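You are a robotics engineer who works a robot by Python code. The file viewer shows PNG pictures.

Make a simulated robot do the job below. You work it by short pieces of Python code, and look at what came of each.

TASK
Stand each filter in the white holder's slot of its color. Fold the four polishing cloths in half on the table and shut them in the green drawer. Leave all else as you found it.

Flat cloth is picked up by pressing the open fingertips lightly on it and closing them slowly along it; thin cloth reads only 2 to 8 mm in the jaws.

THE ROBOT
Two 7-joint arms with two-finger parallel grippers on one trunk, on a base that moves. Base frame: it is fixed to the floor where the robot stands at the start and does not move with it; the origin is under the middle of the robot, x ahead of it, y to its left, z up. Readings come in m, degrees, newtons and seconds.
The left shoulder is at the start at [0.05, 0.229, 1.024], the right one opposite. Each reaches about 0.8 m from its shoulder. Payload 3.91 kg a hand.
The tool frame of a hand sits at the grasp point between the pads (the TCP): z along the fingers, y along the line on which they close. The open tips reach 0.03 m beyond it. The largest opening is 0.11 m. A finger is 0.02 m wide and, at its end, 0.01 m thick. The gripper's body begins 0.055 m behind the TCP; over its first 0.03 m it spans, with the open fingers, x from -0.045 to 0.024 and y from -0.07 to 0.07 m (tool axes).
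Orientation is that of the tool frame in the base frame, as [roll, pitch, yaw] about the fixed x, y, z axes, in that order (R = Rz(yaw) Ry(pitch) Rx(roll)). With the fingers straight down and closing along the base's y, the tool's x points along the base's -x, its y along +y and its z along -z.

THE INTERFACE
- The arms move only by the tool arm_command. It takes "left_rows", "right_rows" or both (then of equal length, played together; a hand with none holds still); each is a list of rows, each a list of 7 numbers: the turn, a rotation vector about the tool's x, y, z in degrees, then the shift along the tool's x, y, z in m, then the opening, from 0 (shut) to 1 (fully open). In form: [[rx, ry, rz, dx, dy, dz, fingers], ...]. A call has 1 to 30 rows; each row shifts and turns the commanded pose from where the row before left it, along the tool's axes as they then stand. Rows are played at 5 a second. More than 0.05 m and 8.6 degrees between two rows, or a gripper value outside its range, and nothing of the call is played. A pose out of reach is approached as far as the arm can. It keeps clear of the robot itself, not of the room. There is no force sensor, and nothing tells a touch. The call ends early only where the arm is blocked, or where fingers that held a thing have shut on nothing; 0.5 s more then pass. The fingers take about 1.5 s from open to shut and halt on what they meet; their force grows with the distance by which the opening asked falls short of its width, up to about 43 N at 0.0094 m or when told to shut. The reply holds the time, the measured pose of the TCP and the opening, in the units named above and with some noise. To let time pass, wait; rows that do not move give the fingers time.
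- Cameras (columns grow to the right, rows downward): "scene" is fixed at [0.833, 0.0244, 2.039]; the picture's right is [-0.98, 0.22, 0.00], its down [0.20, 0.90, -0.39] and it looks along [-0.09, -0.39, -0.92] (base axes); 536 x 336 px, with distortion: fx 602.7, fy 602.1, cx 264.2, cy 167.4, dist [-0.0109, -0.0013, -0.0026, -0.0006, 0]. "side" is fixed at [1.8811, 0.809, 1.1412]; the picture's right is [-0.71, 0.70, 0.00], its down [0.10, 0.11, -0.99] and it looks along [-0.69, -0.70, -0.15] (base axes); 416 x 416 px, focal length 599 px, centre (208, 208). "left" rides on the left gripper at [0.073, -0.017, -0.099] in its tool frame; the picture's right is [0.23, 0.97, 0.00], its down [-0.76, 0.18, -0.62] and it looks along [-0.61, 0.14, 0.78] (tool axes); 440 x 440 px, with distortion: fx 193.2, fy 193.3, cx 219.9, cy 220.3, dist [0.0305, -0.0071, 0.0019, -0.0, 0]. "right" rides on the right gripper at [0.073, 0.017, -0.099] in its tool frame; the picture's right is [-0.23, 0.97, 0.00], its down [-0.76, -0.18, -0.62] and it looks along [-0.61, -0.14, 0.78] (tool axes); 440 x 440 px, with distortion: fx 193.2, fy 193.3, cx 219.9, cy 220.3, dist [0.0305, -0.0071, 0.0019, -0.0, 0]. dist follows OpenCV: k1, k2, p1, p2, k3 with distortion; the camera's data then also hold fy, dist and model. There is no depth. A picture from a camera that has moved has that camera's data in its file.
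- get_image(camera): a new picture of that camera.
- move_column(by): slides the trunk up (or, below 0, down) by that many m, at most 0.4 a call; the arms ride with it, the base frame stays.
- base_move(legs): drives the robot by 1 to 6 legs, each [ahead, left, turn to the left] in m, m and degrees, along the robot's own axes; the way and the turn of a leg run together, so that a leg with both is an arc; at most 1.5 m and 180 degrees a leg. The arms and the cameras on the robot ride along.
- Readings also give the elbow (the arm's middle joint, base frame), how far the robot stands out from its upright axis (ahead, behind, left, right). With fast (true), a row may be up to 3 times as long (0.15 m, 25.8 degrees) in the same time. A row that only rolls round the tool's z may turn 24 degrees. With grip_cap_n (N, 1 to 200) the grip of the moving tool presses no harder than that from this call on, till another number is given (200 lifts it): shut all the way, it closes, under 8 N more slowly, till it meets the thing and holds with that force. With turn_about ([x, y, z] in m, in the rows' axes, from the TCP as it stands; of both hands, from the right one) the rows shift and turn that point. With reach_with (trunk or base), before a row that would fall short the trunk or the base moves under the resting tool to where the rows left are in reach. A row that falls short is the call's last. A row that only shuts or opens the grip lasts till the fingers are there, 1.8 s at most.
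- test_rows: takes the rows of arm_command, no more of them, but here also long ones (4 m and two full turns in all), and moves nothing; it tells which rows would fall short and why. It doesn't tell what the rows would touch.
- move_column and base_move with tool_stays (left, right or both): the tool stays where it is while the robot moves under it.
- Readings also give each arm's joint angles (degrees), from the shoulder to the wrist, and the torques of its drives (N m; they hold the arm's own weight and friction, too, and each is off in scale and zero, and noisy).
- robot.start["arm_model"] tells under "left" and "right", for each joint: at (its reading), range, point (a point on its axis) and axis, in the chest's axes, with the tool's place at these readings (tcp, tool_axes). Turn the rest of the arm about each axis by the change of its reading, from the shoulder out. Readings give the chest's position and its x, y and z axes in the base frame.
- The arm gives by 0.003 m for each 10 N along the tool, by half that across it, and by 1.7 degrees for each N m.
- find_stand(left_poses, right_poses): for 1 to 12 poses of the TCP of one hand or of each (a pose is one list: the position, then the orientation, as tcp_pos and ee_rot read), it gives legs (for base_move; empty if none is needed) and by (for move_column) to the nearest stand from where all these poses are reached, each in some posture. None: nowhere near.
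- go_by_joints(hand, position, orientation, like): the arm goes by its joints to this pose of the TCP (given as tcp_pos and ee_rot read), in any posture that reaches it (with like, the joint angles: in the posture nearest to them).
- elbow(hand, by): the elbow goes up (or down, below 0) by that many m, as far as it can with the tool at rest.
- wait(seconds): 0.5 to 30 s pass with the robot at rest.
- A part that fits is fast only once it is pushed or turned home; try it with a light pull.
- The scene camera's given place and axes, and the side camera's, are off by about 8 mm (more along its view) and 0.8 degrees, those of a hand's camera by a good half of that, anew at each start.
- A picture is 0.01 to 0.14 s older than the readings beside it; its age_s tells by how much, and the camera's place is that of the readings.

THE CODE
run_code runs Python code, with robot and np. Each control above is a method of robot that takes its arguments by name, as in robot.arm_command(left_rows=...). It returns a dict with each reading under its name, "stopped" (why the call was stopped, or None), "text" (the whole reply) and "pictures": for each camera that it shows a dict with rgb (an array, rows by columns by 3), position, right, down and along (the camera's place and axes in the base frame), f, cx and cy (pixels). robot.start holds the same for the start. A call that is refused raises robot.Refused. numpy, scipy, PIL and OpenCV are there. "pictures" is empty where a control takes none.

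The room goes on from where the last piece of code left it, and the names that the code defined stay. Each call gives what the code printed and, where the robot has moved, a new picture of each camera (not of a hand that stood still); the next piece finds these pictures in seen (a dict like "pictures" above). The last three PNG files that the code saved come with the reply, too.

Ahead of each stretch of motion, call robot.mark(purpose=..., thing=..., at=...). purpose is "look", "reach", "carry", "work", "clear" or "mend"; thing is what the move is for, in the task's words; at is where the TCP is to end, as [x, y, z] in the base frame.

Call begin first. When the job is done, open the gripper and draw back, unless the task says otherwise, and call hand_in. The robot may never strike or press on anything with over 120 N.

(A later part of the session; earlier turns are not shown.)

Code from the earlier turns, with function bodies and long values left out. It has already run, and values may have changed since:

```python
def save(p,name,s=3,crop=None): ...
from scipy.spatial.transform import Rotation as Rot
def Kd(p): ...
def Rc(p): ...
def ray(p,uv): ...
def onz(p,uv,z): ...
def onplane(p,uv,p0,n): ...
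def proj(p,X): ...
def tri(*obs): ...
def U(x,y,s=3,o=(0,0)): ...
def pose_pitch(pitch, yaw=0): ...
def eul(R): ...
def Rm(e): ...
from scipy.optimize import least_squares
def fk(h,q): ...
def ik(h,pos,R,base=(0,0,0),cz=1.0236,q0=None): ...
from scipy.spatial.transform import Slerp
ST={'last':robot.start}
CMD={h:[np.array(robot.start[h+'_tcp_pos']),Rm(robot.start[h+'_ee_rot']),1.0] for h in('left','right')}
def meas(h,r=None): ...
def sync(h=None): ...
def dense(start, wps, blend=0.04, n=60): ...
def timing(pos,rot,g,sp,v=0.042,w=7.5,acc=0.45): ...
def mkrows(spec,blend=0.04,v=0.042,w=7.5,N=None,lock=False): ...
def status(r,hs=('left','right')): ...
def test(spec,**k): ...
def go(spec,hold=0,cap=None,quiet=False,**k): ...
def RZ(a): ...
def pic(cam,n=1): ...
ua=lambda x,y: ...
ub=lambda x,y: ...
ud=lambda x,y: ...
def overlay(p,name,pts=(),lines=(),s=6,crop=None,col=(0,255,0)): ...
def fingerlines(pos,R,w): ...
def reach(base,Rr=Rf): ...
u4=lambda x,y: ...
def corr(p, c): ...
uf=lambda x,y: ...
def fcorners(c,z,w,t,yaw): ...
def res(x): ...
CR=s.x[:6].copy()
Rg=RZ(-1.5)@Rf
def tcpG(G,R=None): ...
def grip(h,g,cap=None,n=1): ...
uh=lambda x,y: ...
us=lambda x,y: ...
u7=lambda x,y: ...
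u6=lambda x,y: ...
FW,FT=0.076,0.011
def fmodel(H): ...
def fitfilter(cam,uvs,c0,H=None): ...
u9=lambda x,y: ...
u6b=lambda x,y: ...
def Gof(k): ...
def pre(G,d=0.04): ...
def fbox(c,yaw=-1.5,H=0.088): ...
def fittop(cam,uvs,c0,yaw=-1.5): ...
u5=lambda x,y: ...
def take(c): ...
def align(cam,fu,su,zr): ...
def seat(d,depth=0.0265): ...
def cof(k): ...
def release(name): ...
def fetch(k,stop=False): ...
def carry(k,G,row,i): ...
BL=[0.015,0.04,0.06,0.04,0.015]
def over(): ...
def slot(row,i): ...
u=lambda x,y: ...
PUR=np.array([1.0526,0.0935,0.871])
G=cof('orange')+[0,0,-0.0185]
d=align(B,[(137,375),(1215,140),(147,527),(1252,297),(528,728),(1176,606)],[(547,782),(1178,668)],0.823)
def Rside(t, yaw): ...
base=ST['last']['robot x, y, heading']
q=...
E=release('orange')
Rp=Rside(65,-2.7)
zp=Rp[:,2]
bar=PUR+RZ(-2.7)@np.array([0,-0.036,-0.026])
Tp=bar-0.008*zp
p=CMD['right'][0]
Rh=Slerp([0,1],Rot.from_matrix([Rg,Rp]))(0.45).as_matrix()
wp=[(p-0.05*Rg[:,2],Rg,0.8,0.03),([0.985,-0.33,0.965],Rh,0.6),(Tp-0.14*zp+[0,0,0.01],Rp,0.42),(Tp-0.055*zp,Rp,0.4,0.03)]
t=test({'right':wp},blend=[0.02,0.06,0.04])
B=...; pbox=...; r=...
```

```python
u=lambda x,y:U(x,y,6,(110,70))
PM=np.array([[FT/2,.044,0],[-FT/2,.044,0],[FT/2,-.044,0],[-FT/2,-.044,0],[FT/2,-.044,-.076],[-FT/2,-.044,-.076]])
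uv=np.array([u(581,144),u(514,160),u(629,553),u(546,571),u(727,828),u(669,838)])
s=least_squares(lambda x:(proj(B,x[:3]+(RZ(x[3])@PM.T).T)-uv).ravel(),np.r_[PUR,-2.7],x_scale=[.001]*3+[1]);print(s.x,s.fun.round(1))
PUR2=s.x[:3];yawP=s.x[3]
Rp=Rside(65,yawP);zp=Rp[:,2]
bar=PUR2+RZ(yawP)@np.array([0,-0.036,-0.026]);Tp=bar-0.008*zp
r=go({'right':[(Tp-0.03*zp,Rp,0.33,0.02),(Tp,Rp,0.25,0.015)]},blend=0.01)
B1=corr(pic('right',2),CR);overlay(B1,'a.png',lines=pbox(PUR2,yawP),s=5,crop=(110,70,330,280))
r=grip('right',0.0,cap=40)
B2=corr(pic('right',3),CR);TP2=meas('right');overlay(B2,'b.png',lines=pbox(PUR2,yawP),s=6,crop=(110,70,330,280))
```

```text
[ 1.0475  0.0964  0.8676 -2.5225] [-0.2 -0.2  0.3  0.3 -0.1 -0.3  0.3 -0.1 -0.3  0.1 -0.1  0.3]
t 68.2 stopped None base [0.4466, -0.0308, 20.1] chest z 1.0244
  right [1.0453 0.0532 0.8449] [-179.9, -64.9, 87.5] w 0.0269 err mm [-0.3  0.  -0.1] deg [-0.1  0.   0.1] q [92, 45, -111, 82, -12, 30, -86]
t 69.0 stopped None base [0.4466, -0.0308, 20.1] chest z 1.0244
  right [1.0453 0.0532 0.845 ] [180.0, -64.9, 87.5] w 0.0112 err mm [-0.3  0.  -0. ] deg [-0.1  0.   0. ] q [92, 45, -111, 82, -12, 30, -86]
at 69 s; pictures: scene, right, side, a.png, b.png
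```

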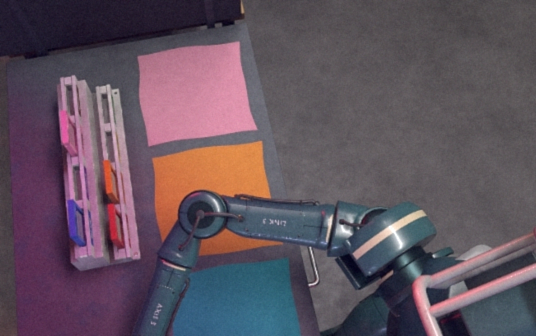

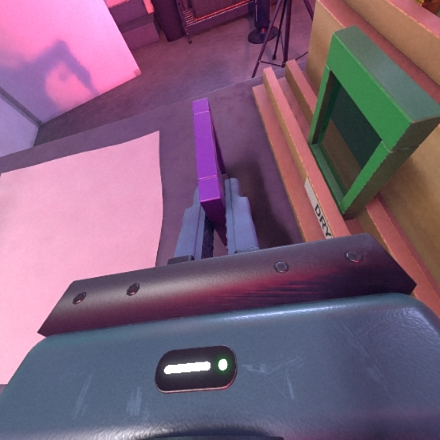

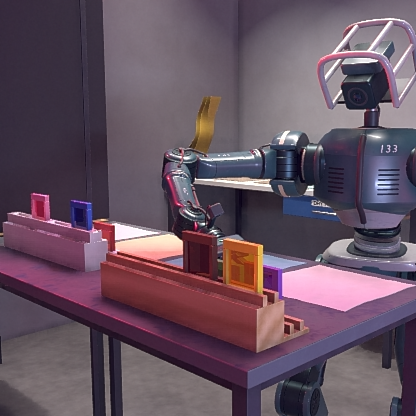

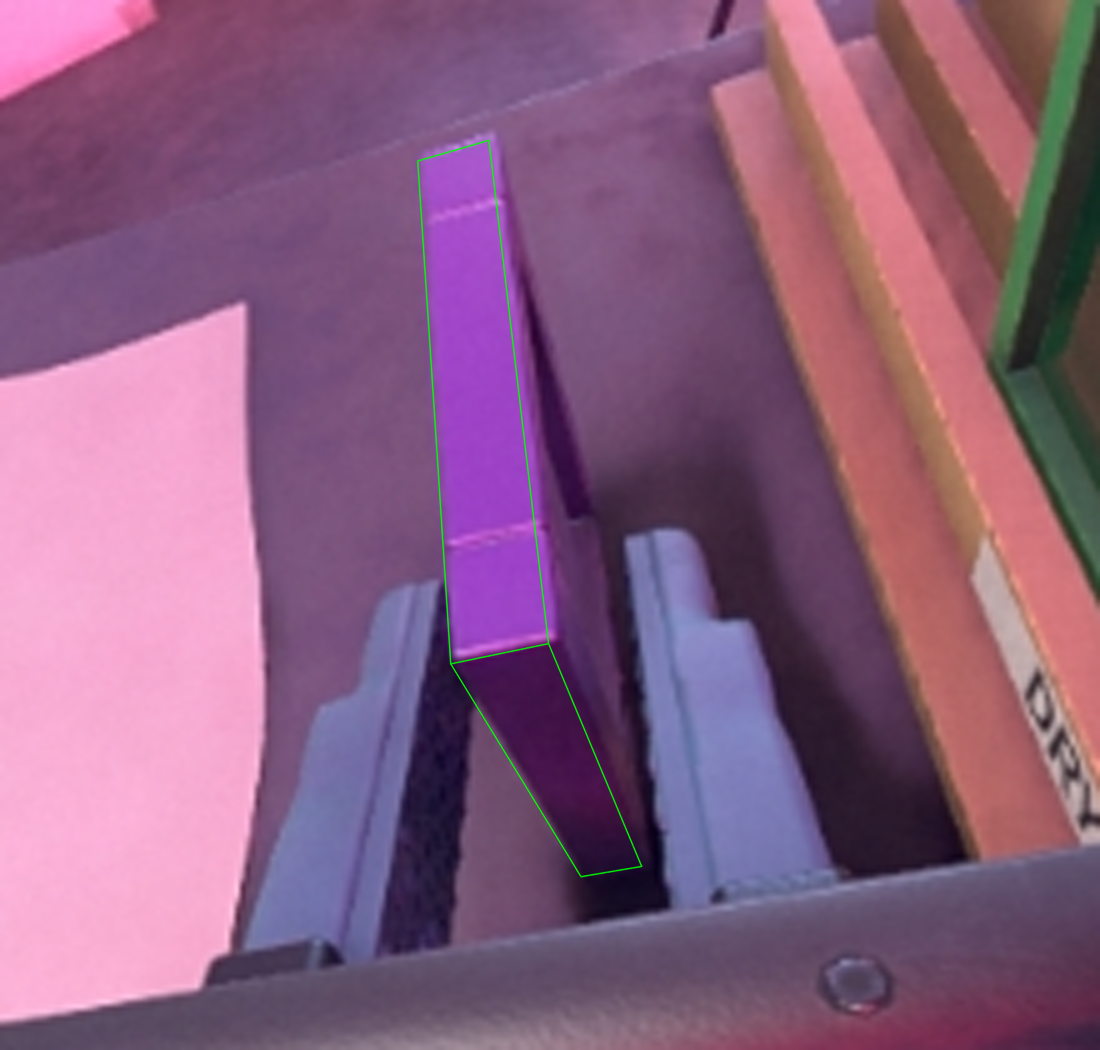

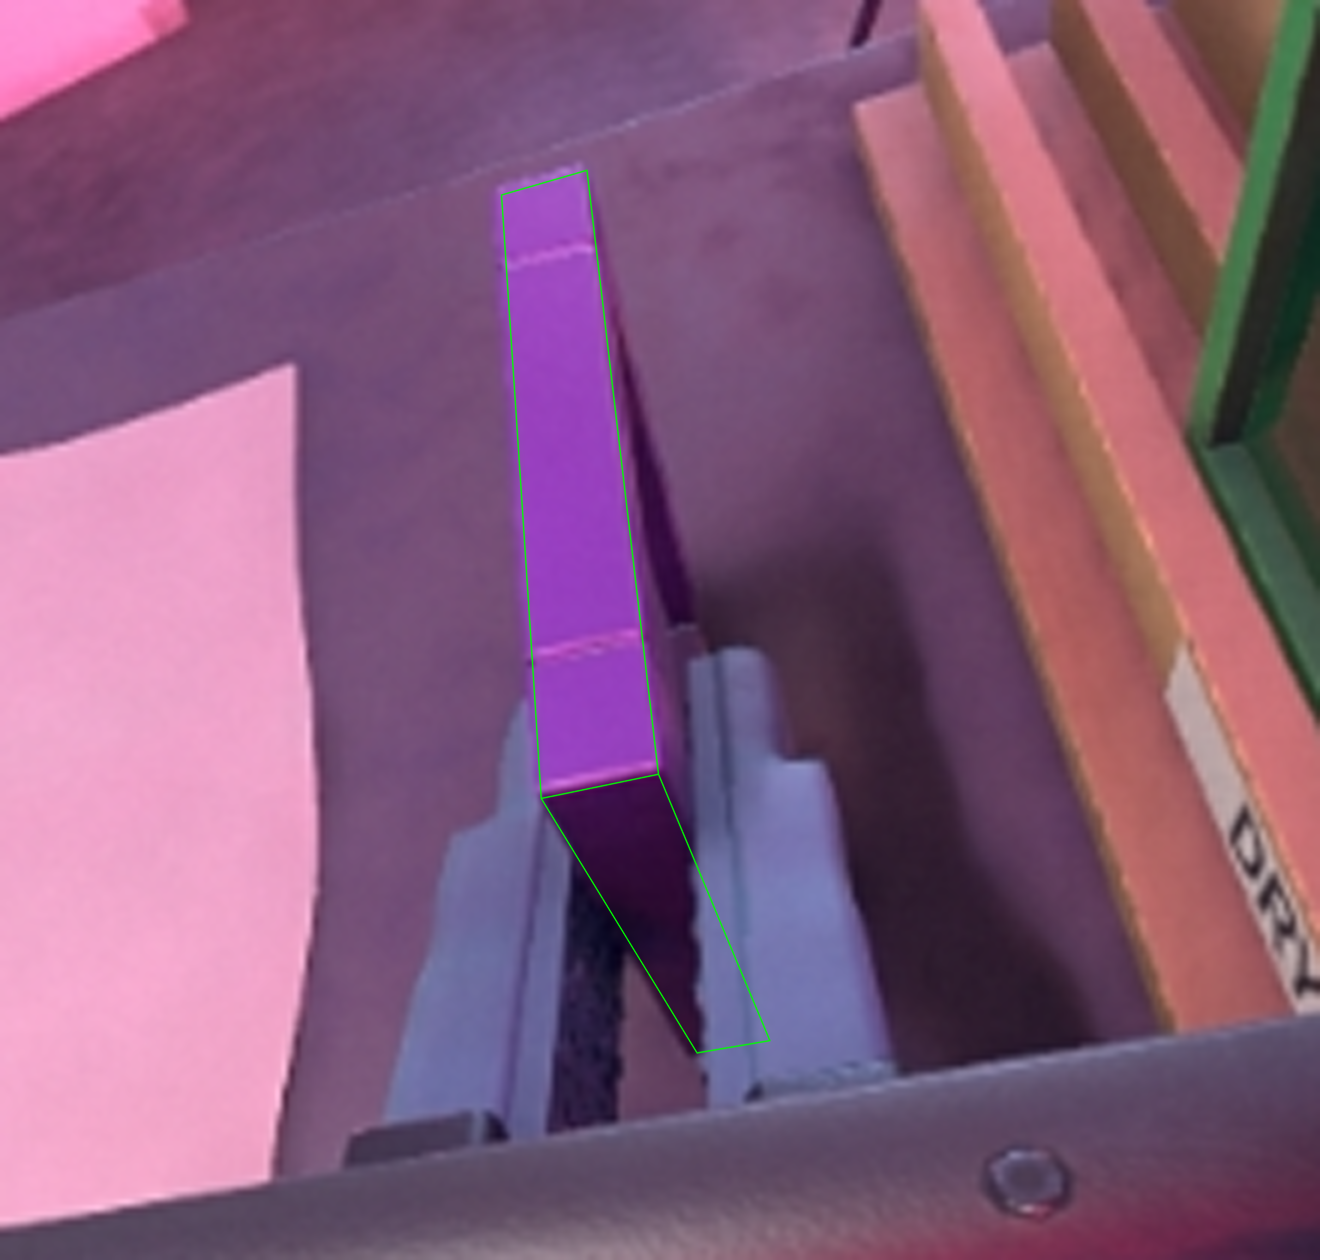

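```python
# filter frame (upright): origin at the middle of its lower edge
Fo=PUR2+RZ(yawP)@np.array([0,0.0447,-0.038]);FR_=RZ(yawP)@Rot.from_euler('x',90,degrees=True).as_matrix()
print(FR_@[0,0,1])
fo_t=TP2[1].T@(Fo-TP2[0]);fR_t=TP2[1].T@FR_
Ri=Rside(-25,-1.4);print('upright check',Rot.from_matrix(Ri@fR_t).as_rotvec(degrees=True))
def tcpB(b): return np.array(b)-Ri@fo_t
sl=slot('R',1);p=CMD['right'][0]
wp=[(p+[0,0,0.05],Rp,0.0,0.02),([1.015,-0.08,0.96],Rside(40,-2),0.0),([0.99,-0.36,1.0],Rside(-12,-1.5),0.0),(tcpB([1.01,sl[1],sl[2]+0.045]),Ri,0.0),(tcpB(sl+[0,0,0.04]),Ri,0.0,0.025),(tcpB(sl+[0,0,0.02]),Ri,0.0,0.015)]
bl=[0.025,0.06,0.06,0.04,0.012]
t=test({'right':wp},blend=bl,v=0.036)
if 'every row is in reach' in t['text']:
    robot.mark(purpose='mend',thing='purple filter',at=tcpB(sl+[0,0,-0.024]).tolist())
    r=go({'right':wp},blend=bl,v=0.036)
    B=corr(pic('right',4),CR)
    def held():
        p,R=meas('right');o=p+R@fo_t;Rr=R@fR_t
        X=np.array([[sx*FT/2,sy*FW/2,z] for z in(0,0.088) for sx,sy in[(1,1),(1,-1),(-1,-1),(-1,1)]]);X=o+(Rr@X.T).T
        return o,[X[[0,1,2,3,0]],X[[0,4]],X[[3,7]],X[[4,7]],X[[1,5]]]
    def sbox(c):
        return [c+(RZ(-1.3)@np.array([[.007,.04,0],[.007,-.04,0],[-.007,-.04,0],[-.007,.04,0],[.007,.04,0]]).T).T]
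    overlay(B,'b.png',lines=held()[1]+sbox(sl),s=6,crop=(110,30,330,280));save(B,'a.png',6,(110,30,330,280))
```

```text
[-0.044 -0.999  0.   ]
upright check [ 0.0997 -0.0237 -1.4   ]
25 rows: every row is in reach
t 74.5 stopped None base [0.4466, -0.0308, 20.1] chest z 1.0236
  right [ 1.111  -0.4982  0.991 ] [-179.9, 25.2, 88.7] w 0.0112 err mm [0.9 0.9 0.3] deg [-0.2  0.1  0.1] q [122, 54, -127, 39, -96, 98, -92]
at 74 s; pictures: scene, right, side, b.png, a.png
```

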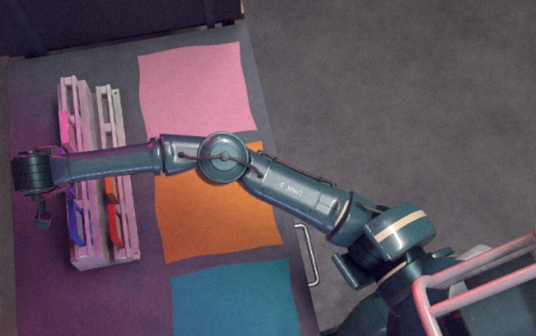

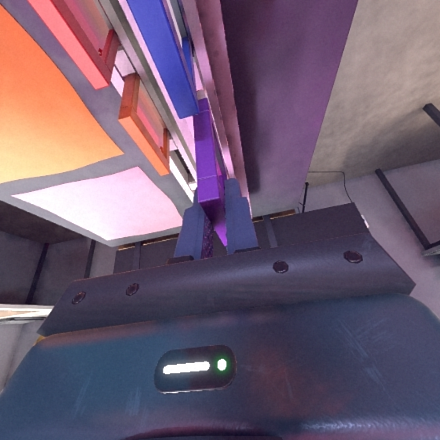

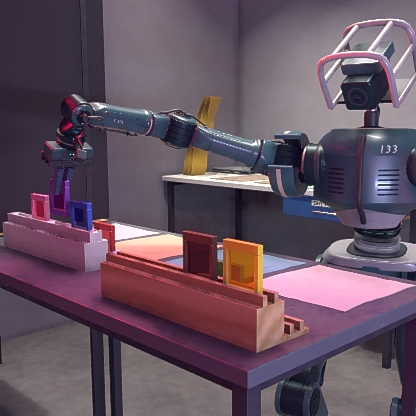

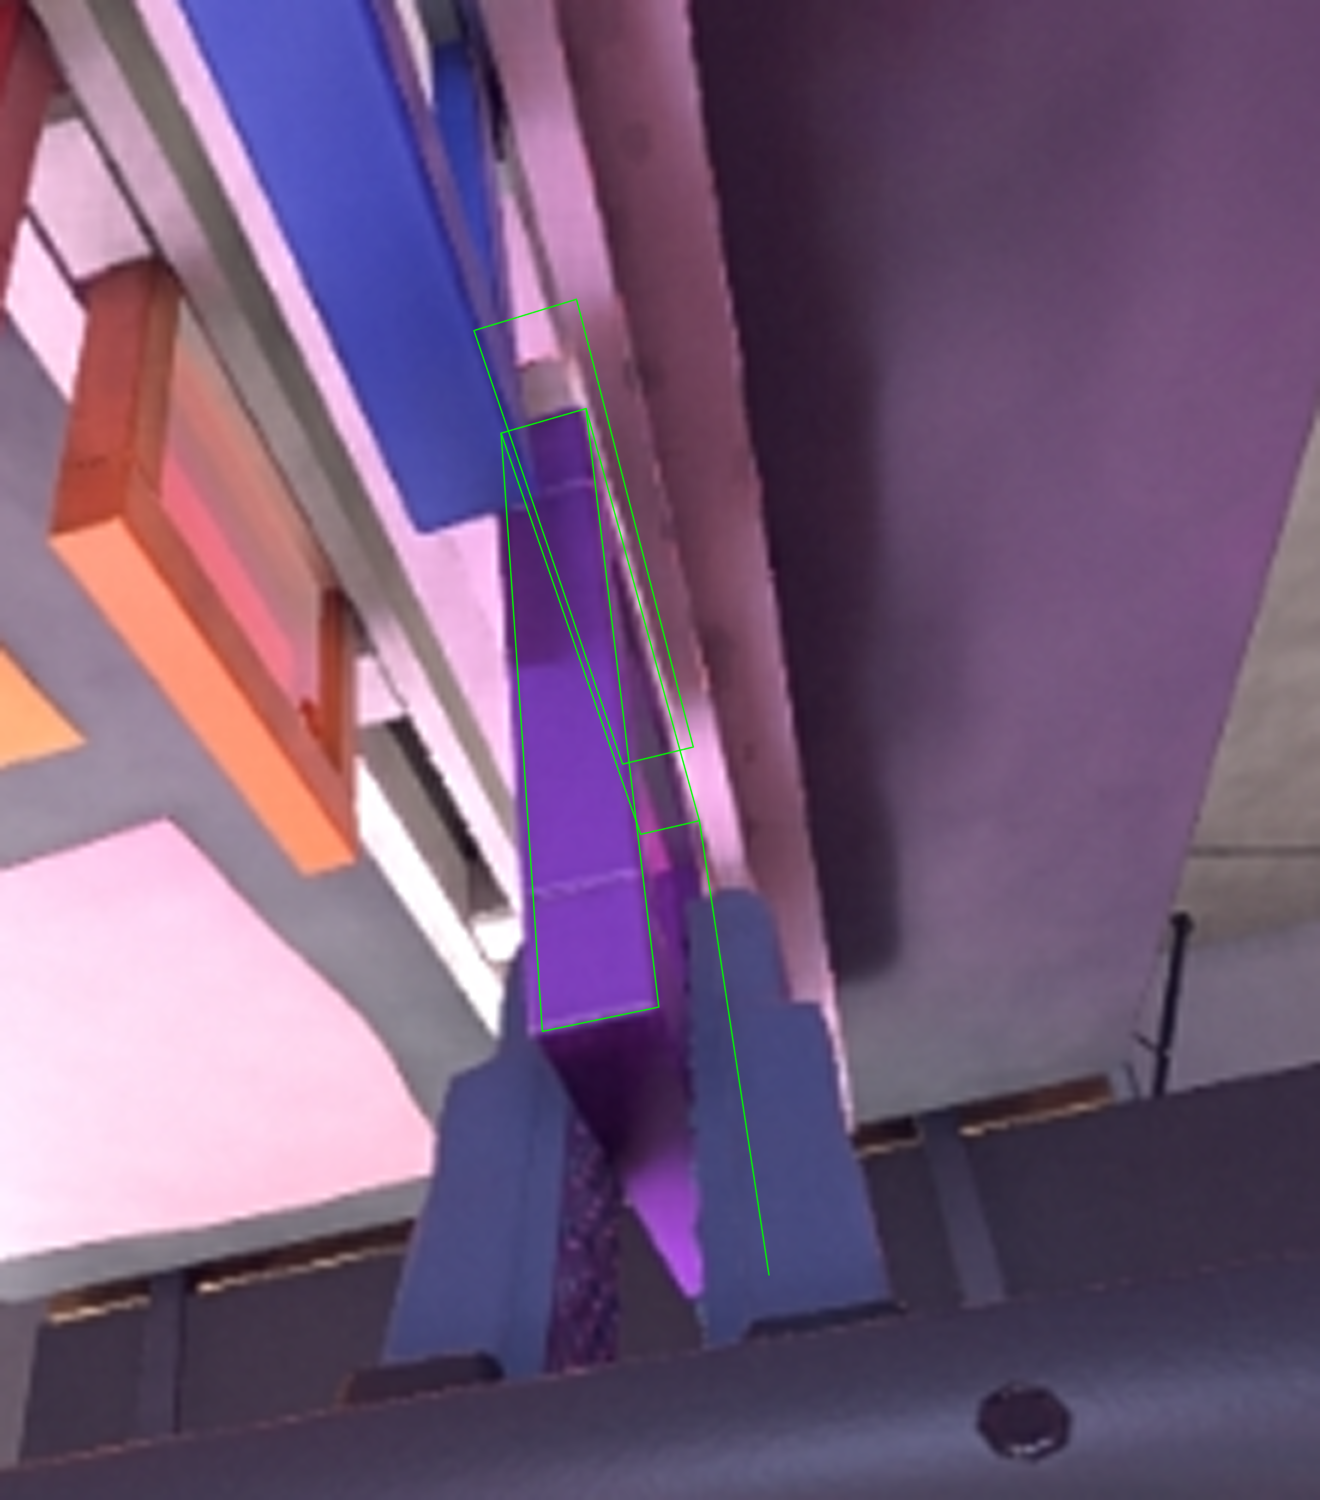

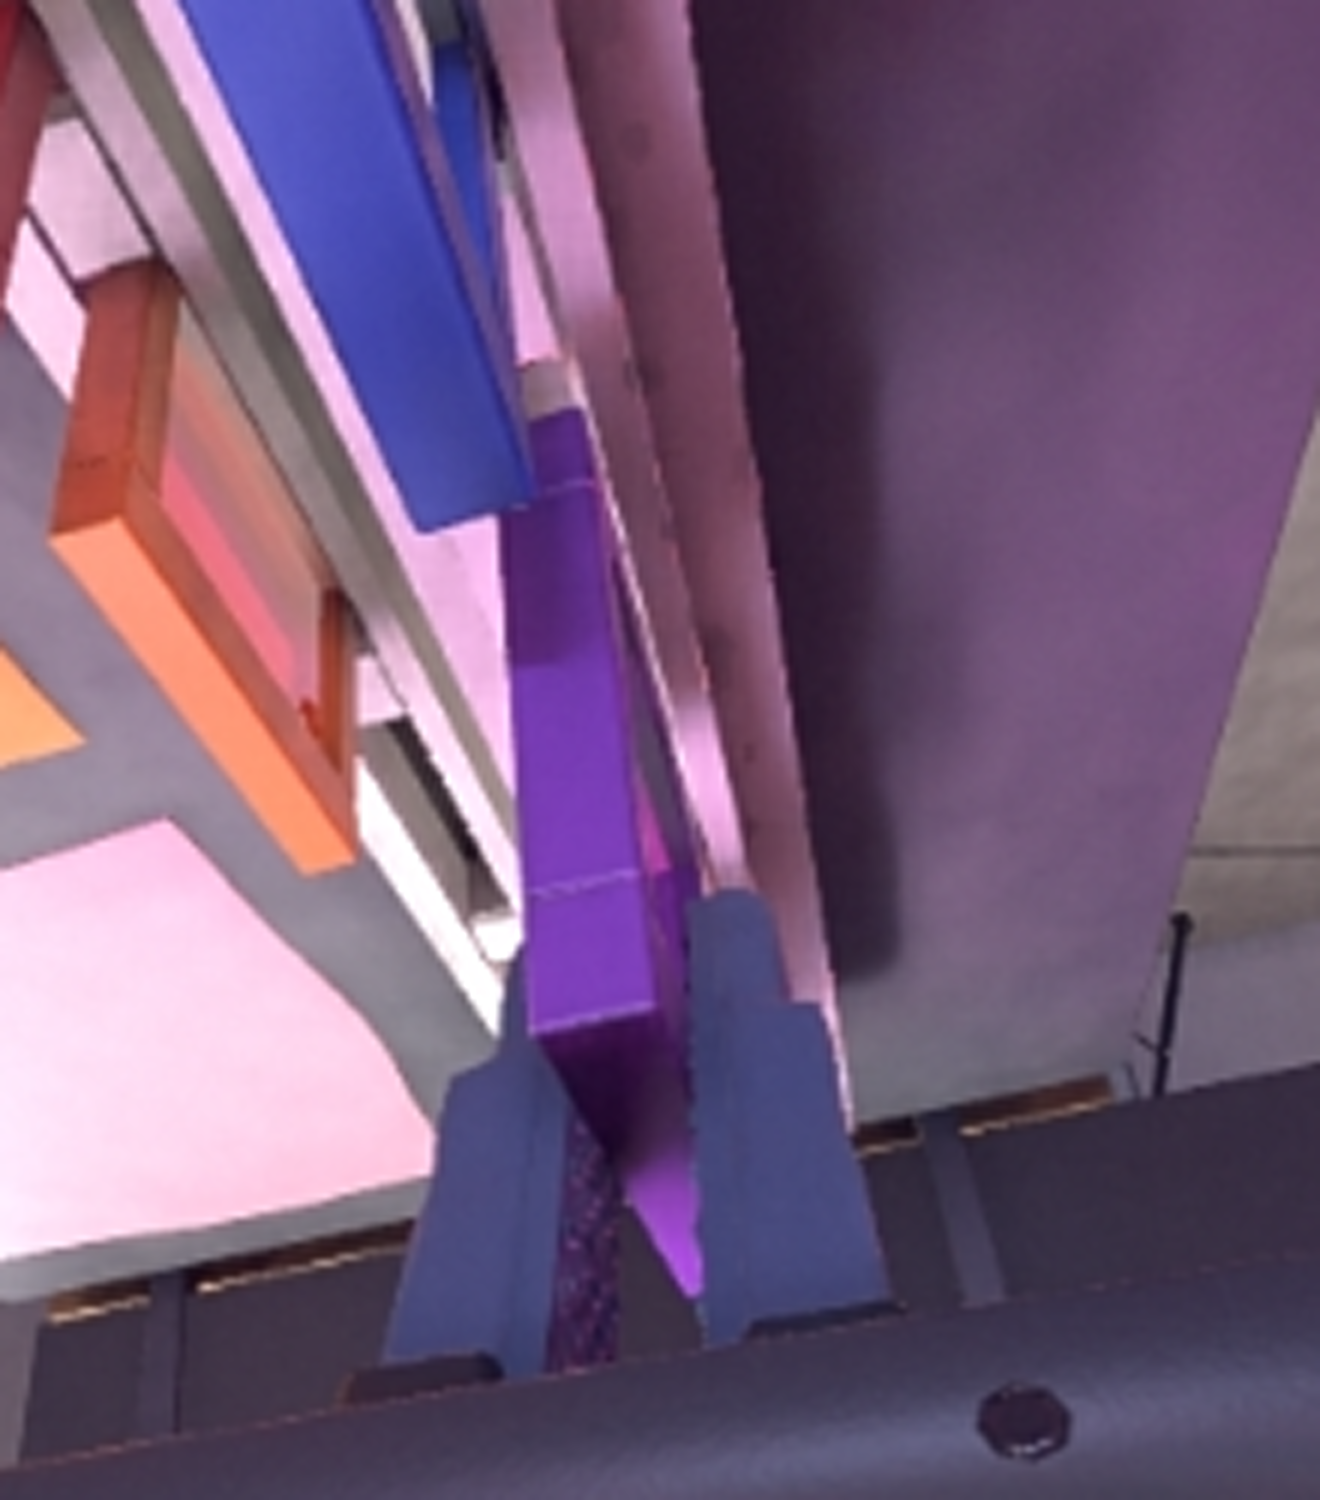

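```python
u=lambda x,y:U(x,y,6,(110,30))
print('orange',fittop(B,[u(123,517),u(355,863),u(50,541),u(305,875)],[1.046,-.512,.886],yaw=-1.3))
print('held bottom',held()[0])
for z in (0.880,0.883,0.886,0.889):
    print(z,'rear div -y edge',onz(B,u(563,356),z)[:2],onz(B,u(524,364),z)[:2],'+y edge',onz(B,u(503,162),z)[:2],'rail inner',onz(B,u(620,535),z)[:2],onz(B,u(680,755),z)[:2],'rail outer',onz(B,u(555,0),z)[:2],onz(B,u(745,880),z)[:2])
    print('     front',[onz(B,u(*q),z-.06)[:2].round(4).tolist() for q in[(78,118),(150,255),(85,285),(408,712),(358,725),(505,910),(472,918)]])
    print('     blue top',onz(B,u(418,532),z+.063)[:2],onz(B,u(533,503),z+.063)[:2])
save(B,'a.png',4)
D3=pic('side',3);save(D3,'b.png',10,(10,160,130,260))
```

```text
orange (array([ 1.0413, -0.5185,  0.888 ]), array([-0.7,  0.6,  0.6, -0.4, -0.1, -0.1,  0.5, -0.4]))
held bottom [ 1.1108 -0.5137  0.9031]
0.88 rear div -y edge [ 1.1138 -0.4821] [ 1.1084 -0.4816] +y edge [ 1.1137 -0.4595] rail inner [ 1.1142 -0.51  ] [ 1.113  -0.5586] rail outer [ 1.1242 -0.4475] [ 1.1186 -0.6006]
     front [[1.047, -0.462], [1.046, -0.4806], [1.0331, -0.4816], [1.045, -0.5827], [1.0318, -0.5825], [1.04, -0.6633], [1.0292, -0.6633]]
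     blue top [ 1.1024 -0.4584] [ 1.114  -0.4589]
0.883 rear div -y edge [ 1.1142 -0.4805] [ 1.1088 -0.4799] +y edge [ 1.1141 -0.4582] rail inner [ 1.1145 -0.5078] [ 1.1133 -0.5555] rail outer [ 1.1244 -0.4465] [ 1.1189 -0.5969]
     front [[1.0481, -0.461], [1.0472, -0.4794], [1.0344, -0.4803], [1.0462, -0.5801], [1.0331, -0.58], [1.0413, -0.6597], [1.0305, -0.6597]]
     blue top [ 1.1033 -0.4564] [ 1.1146 -0.4569]
0.886 rear div -y edge [ 1.1145 -0.4788] [ 1.1093 -0.4782] +y edge [ 1.1144 -0.457 ] rail inner [ 1.1149 -0.5057] [ 1.1137 -0.5525] rail outer [ 1.1245 -0.4454] [ 1.1191 -0.5931]
     front [[1.0493, -0.46], [1.0483, -0.4782], [1.0357, -0.4791], [1.0473, -0.5776], [1.0345, -0.5774], [1.0425, -0.6561], [1.0319, -0.6561]]
     blue top [ 1.1042 -0.4544] [ 1.1151 -0.4549]
0.889 rear div -y edge [ 1.1148 -0.4771] [ 1.1097 -0.4766] +y edge [ 1.1147 -0.4557] rail inner [ 1.1152 -0.5035] [ 1.114  -0.5495] rail outer [ 1.1247 -0.4444] [ 1.1194 -0.5893]
     front [[1.0504, -0.4591], [1.0495, -0.477], [1.037, -0.4779], [1.0485, -0.575], [1.0358, -0.5749], [1.0437, -0.6525], [1.0333, -0.6525]]
     blue top [ 1.105  -0.4524] [ 1.1156 -0.4529]
at 74 s; pictures: a.png, b.png
```

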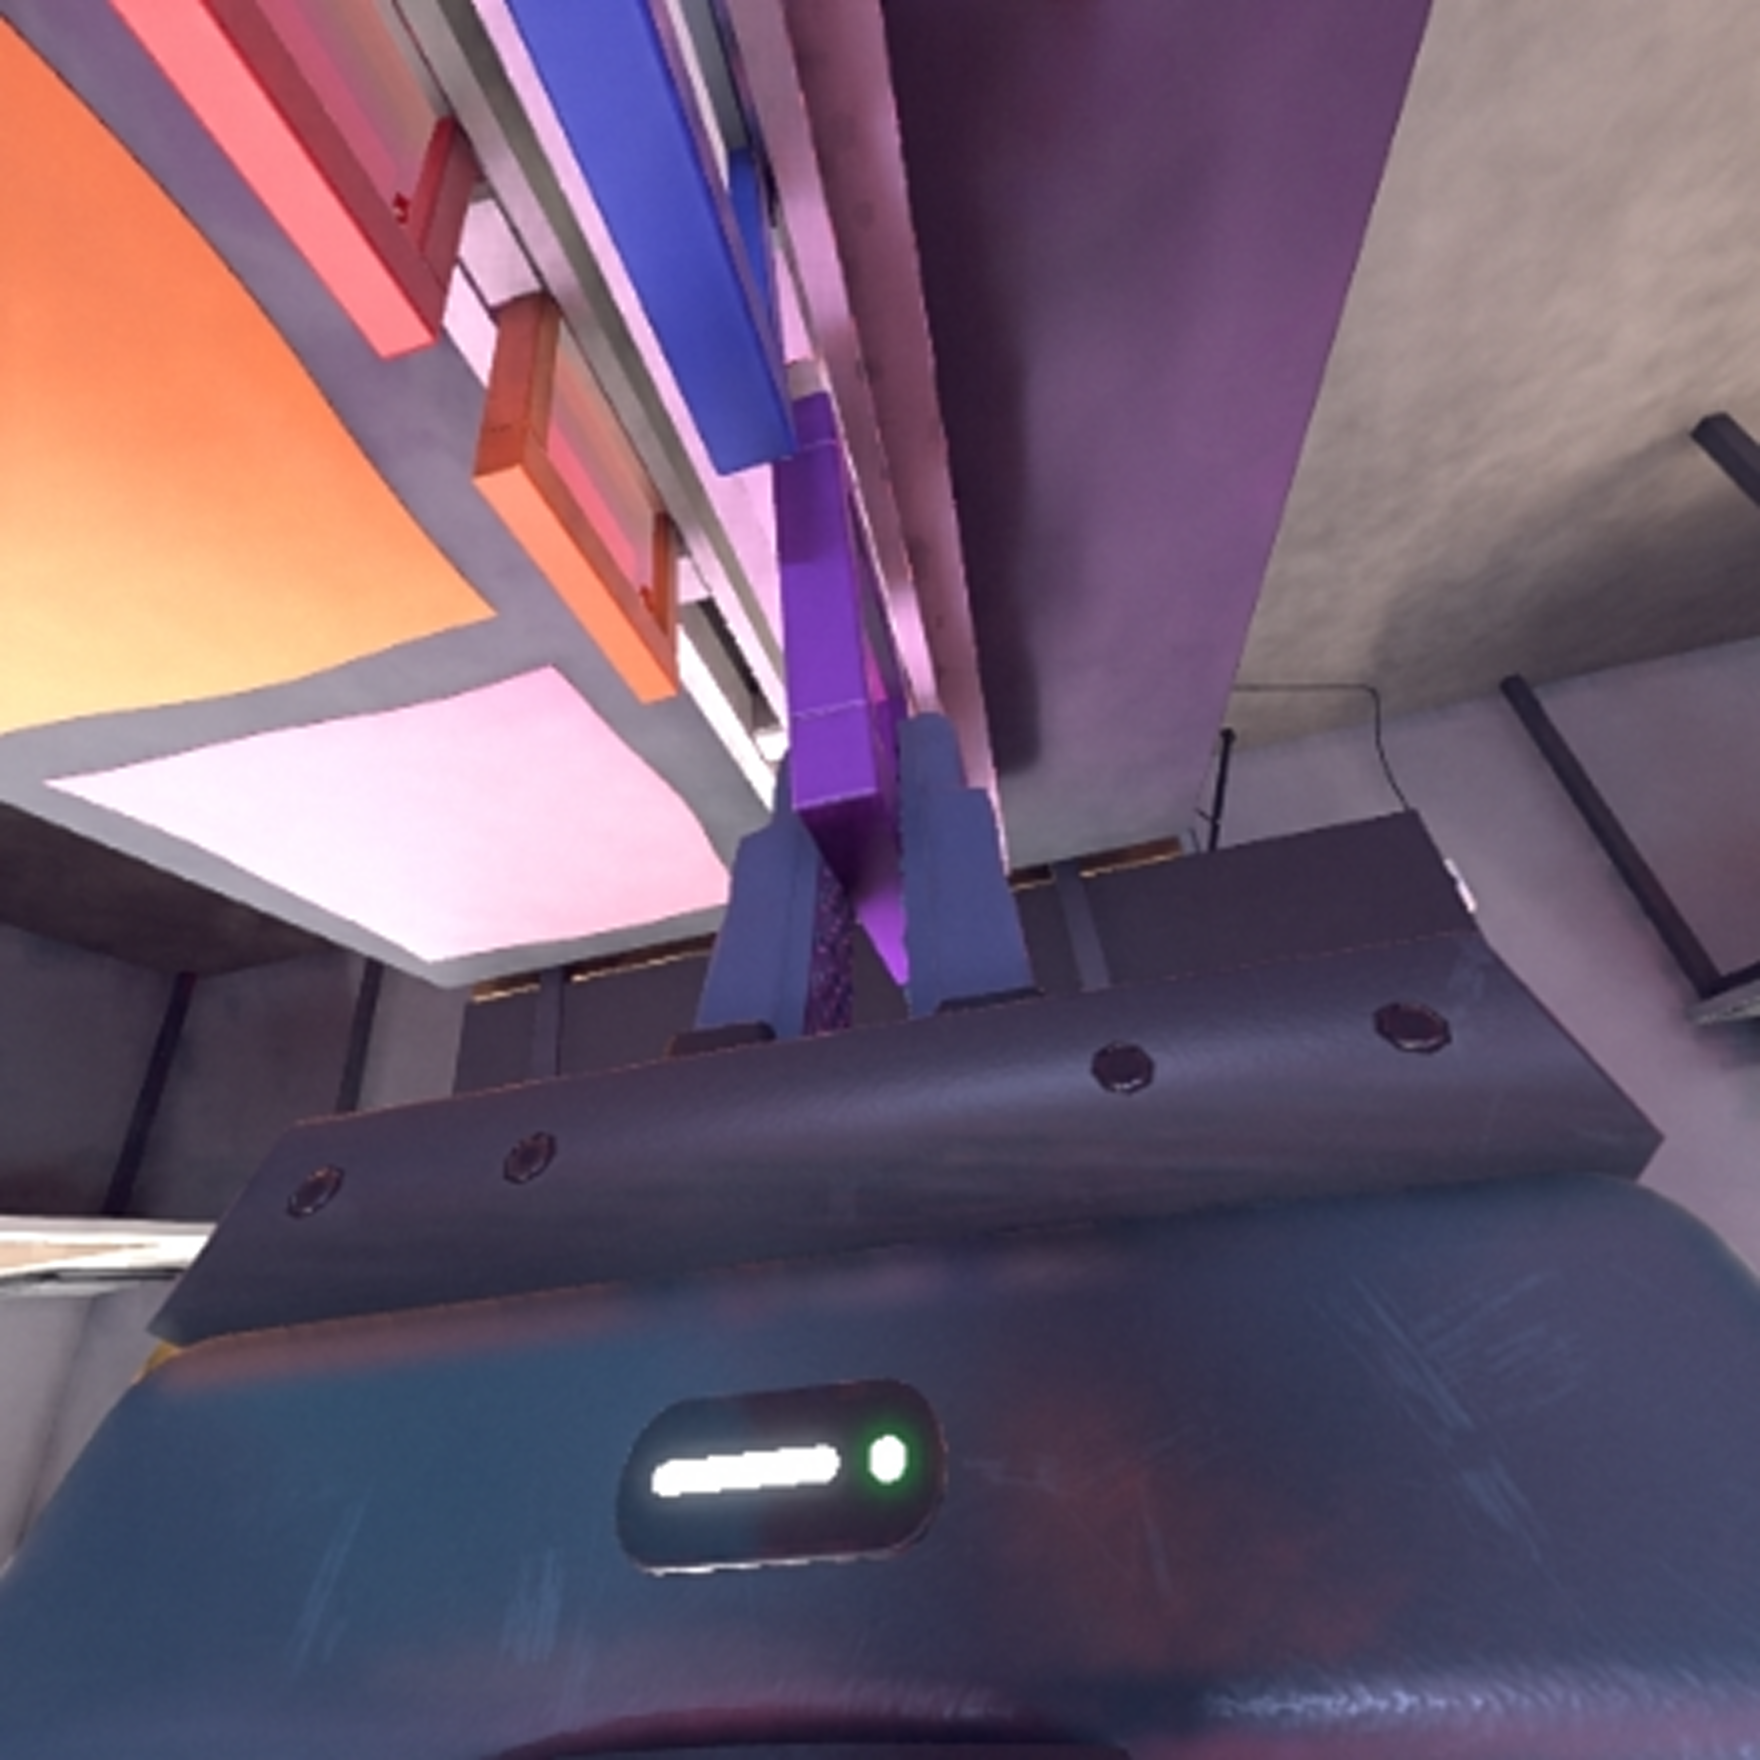

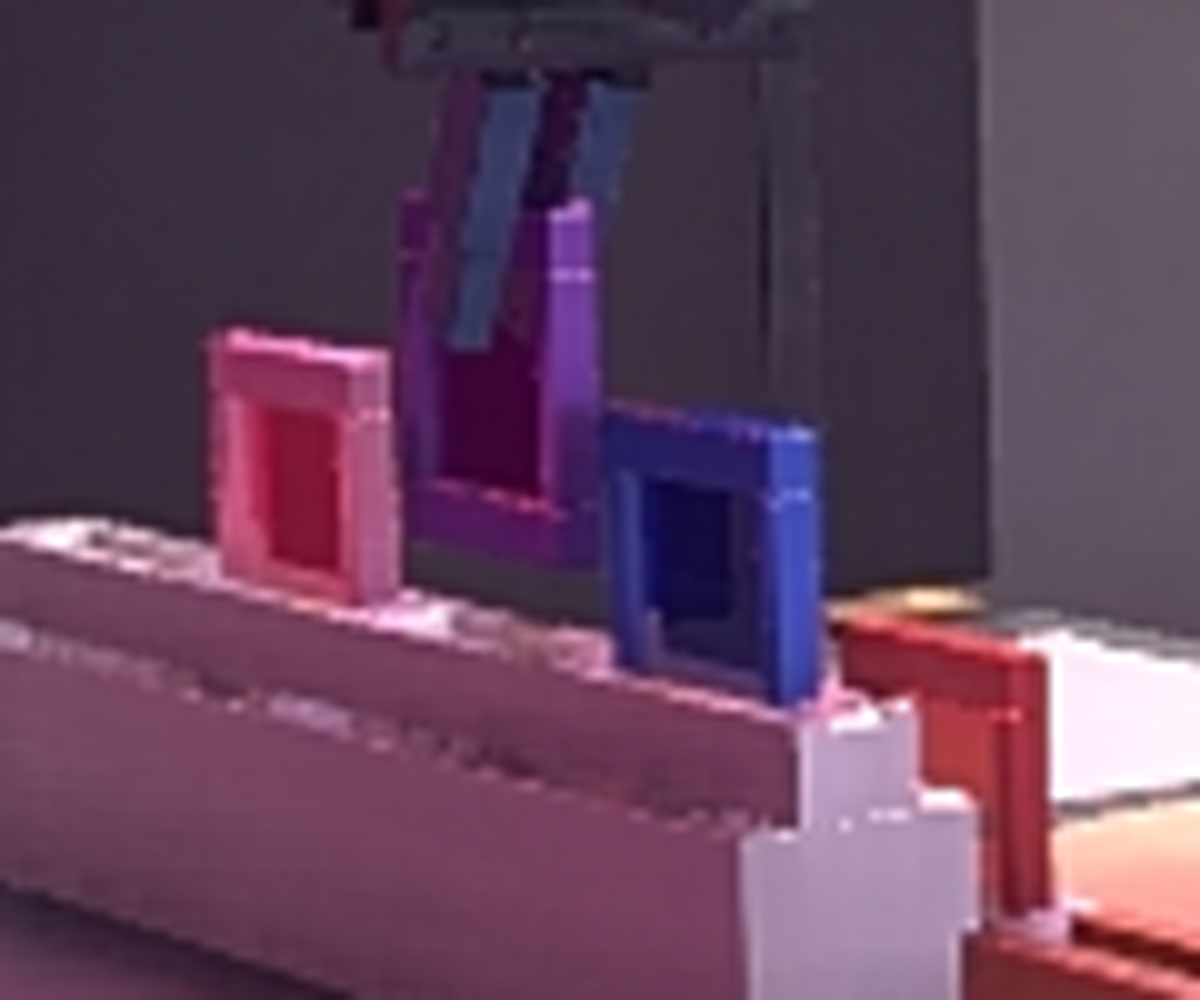

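```python
p=CMD['right'][0]
r=go({'right':[(p+[-0.0027,-0.005,-0.0125],Ri,0.0,0.007)]})
B3=corr(pic('right',4),CR)
print(held()[0])
overlay(B3,'b.png',lines=held()[1][:1]+sbox([1.1072,-0.519,0.8845]),s=10,crop=(160,50,260,190));save(B3,'a.png',10,(160,50,260,190))
D3=pic('side',3);save(D3,'c.png',10,(10,160,130,260))
```

```text
t 75.4 stopped None base [0.4466, -0.0308, 20.1] chest z 1.0236
  right [ 1.1081 -0.504   0.978 ] [-179.8, 25.2, 88.8] w 0.0112 err mm [ 0.7  0.1 -0.2] deg [-0.2  0.2  0.1] q [122, 56, -128, 41, -96, 96, -91]
[ 1.1078 -0.5195  0.8901]
at 75 s; pictures: scene, right, side, b.png, a.png, c.png
```

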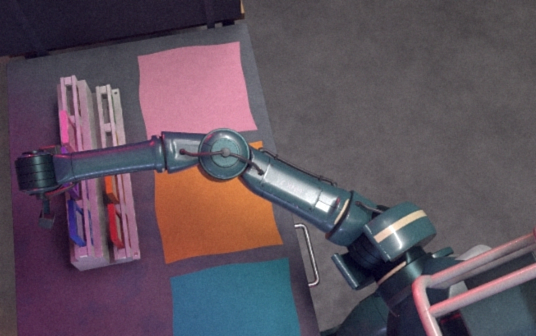

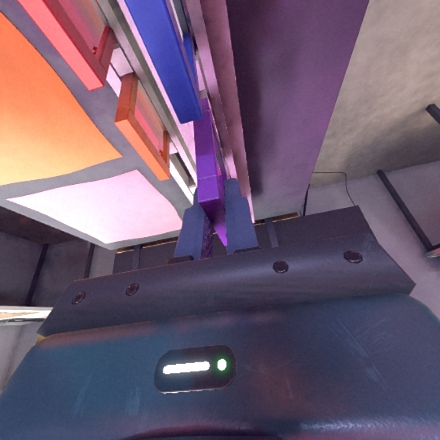

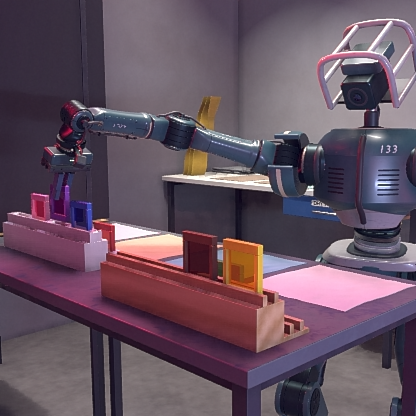

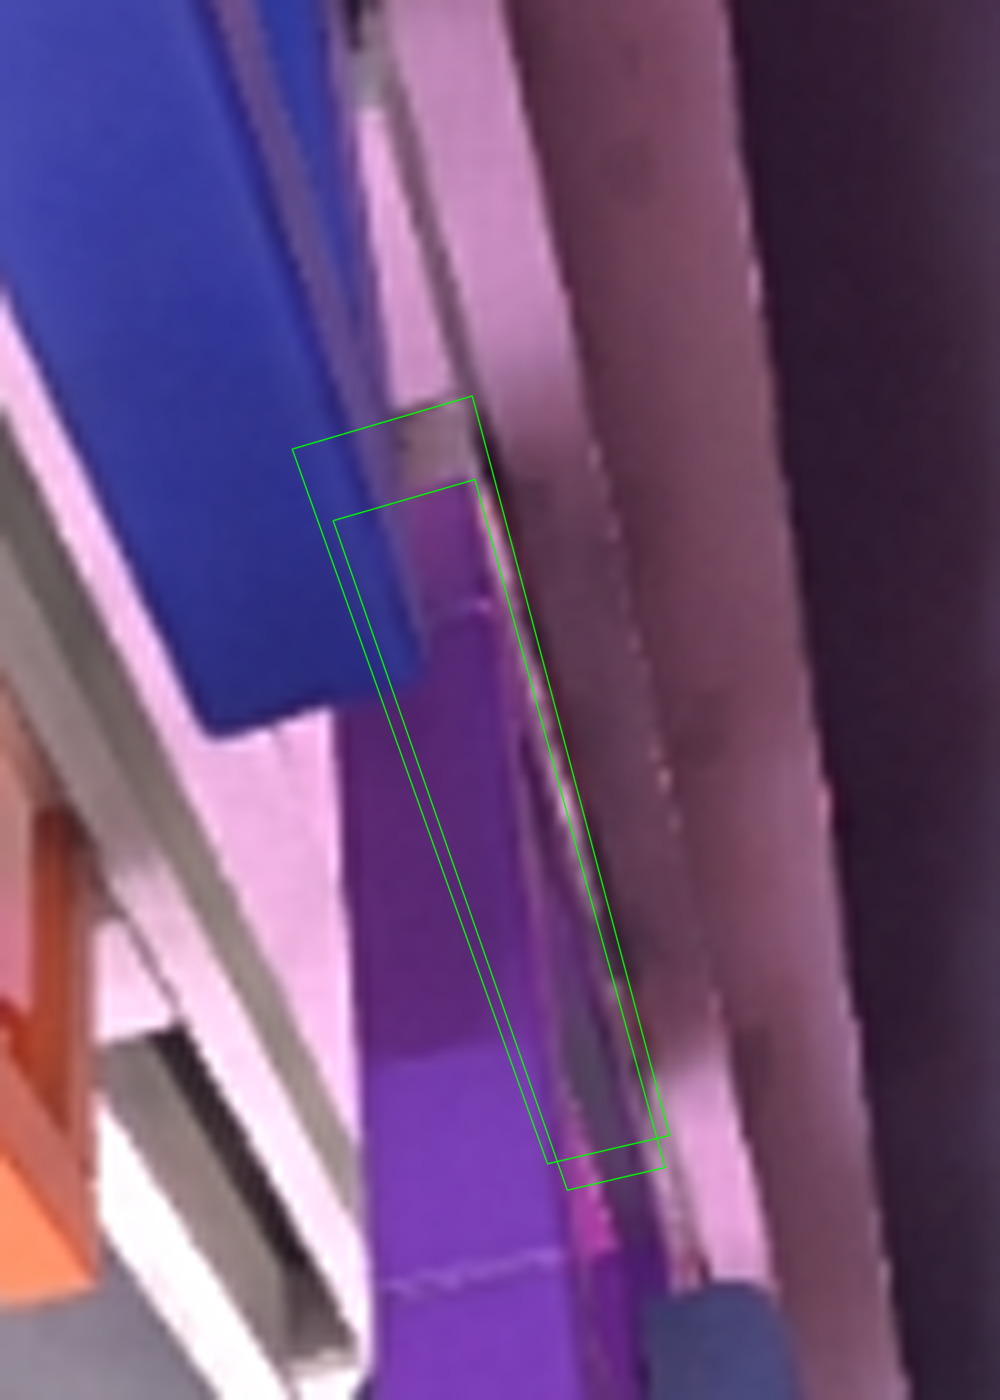

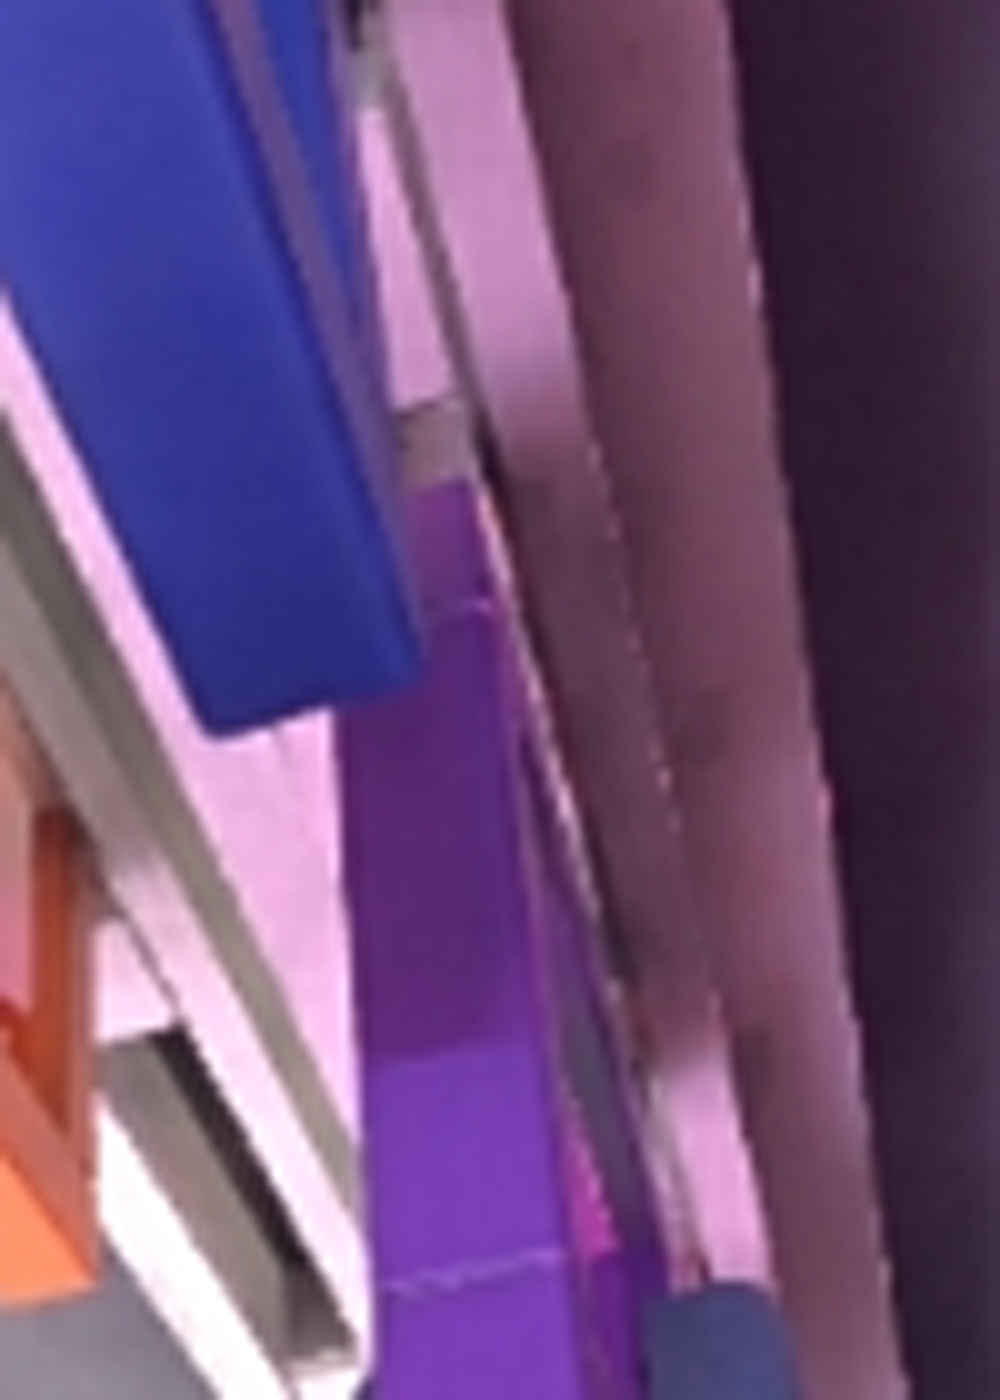

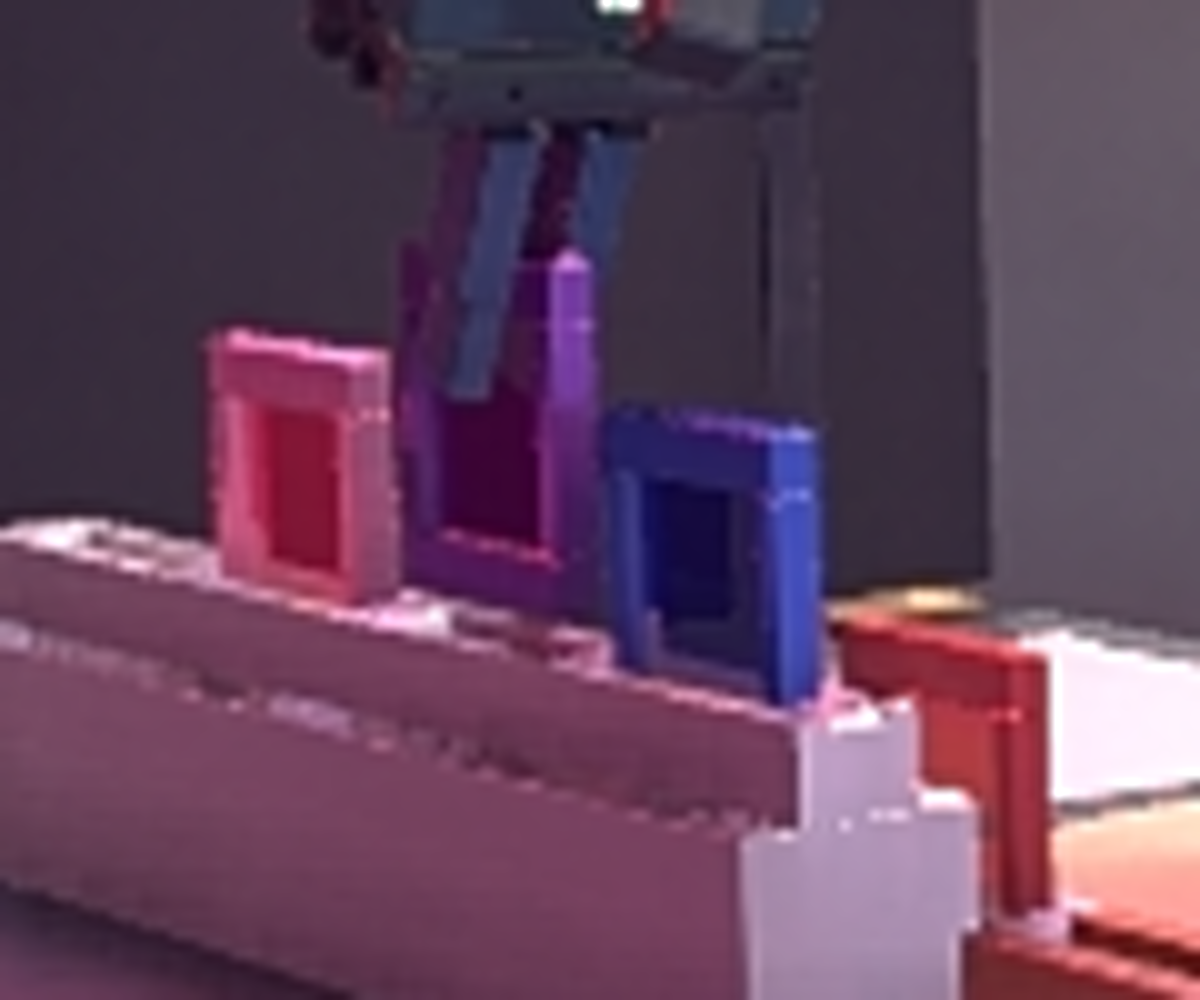

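```python
p=CMD['right'][0]
r=go({'right':[(p+[-0.0008,0,-0.004],Ri,0.0,0.005),(p+[-0.0008,0,-0.0315],Ri,0.0,0.007)]},blend=0.002)
B3=corr(pic('right',3),CR)
overlay(B3,'b.png',lines=held()[1],s=6,crop=(130,40,290,240))
D3=pic('side',3);save(D3,'c.png',10,(10,160,130,260))
```

```text
t 76.7 stopped None base [0.4466, -0.0309, 20.1] chest z 1.0239
  right [ 1.1049 -0.5049  0.9679] [178.9, 24.9, 88.0] w 0.0112 err mm [-1.7 -0.8 21.2] deg [ 0.1 -1.  -0.1] q [121, 58, -127, 44, -97, 95, -89]
at 77 s; pictures: scene, right, side, b.png, c.png
```

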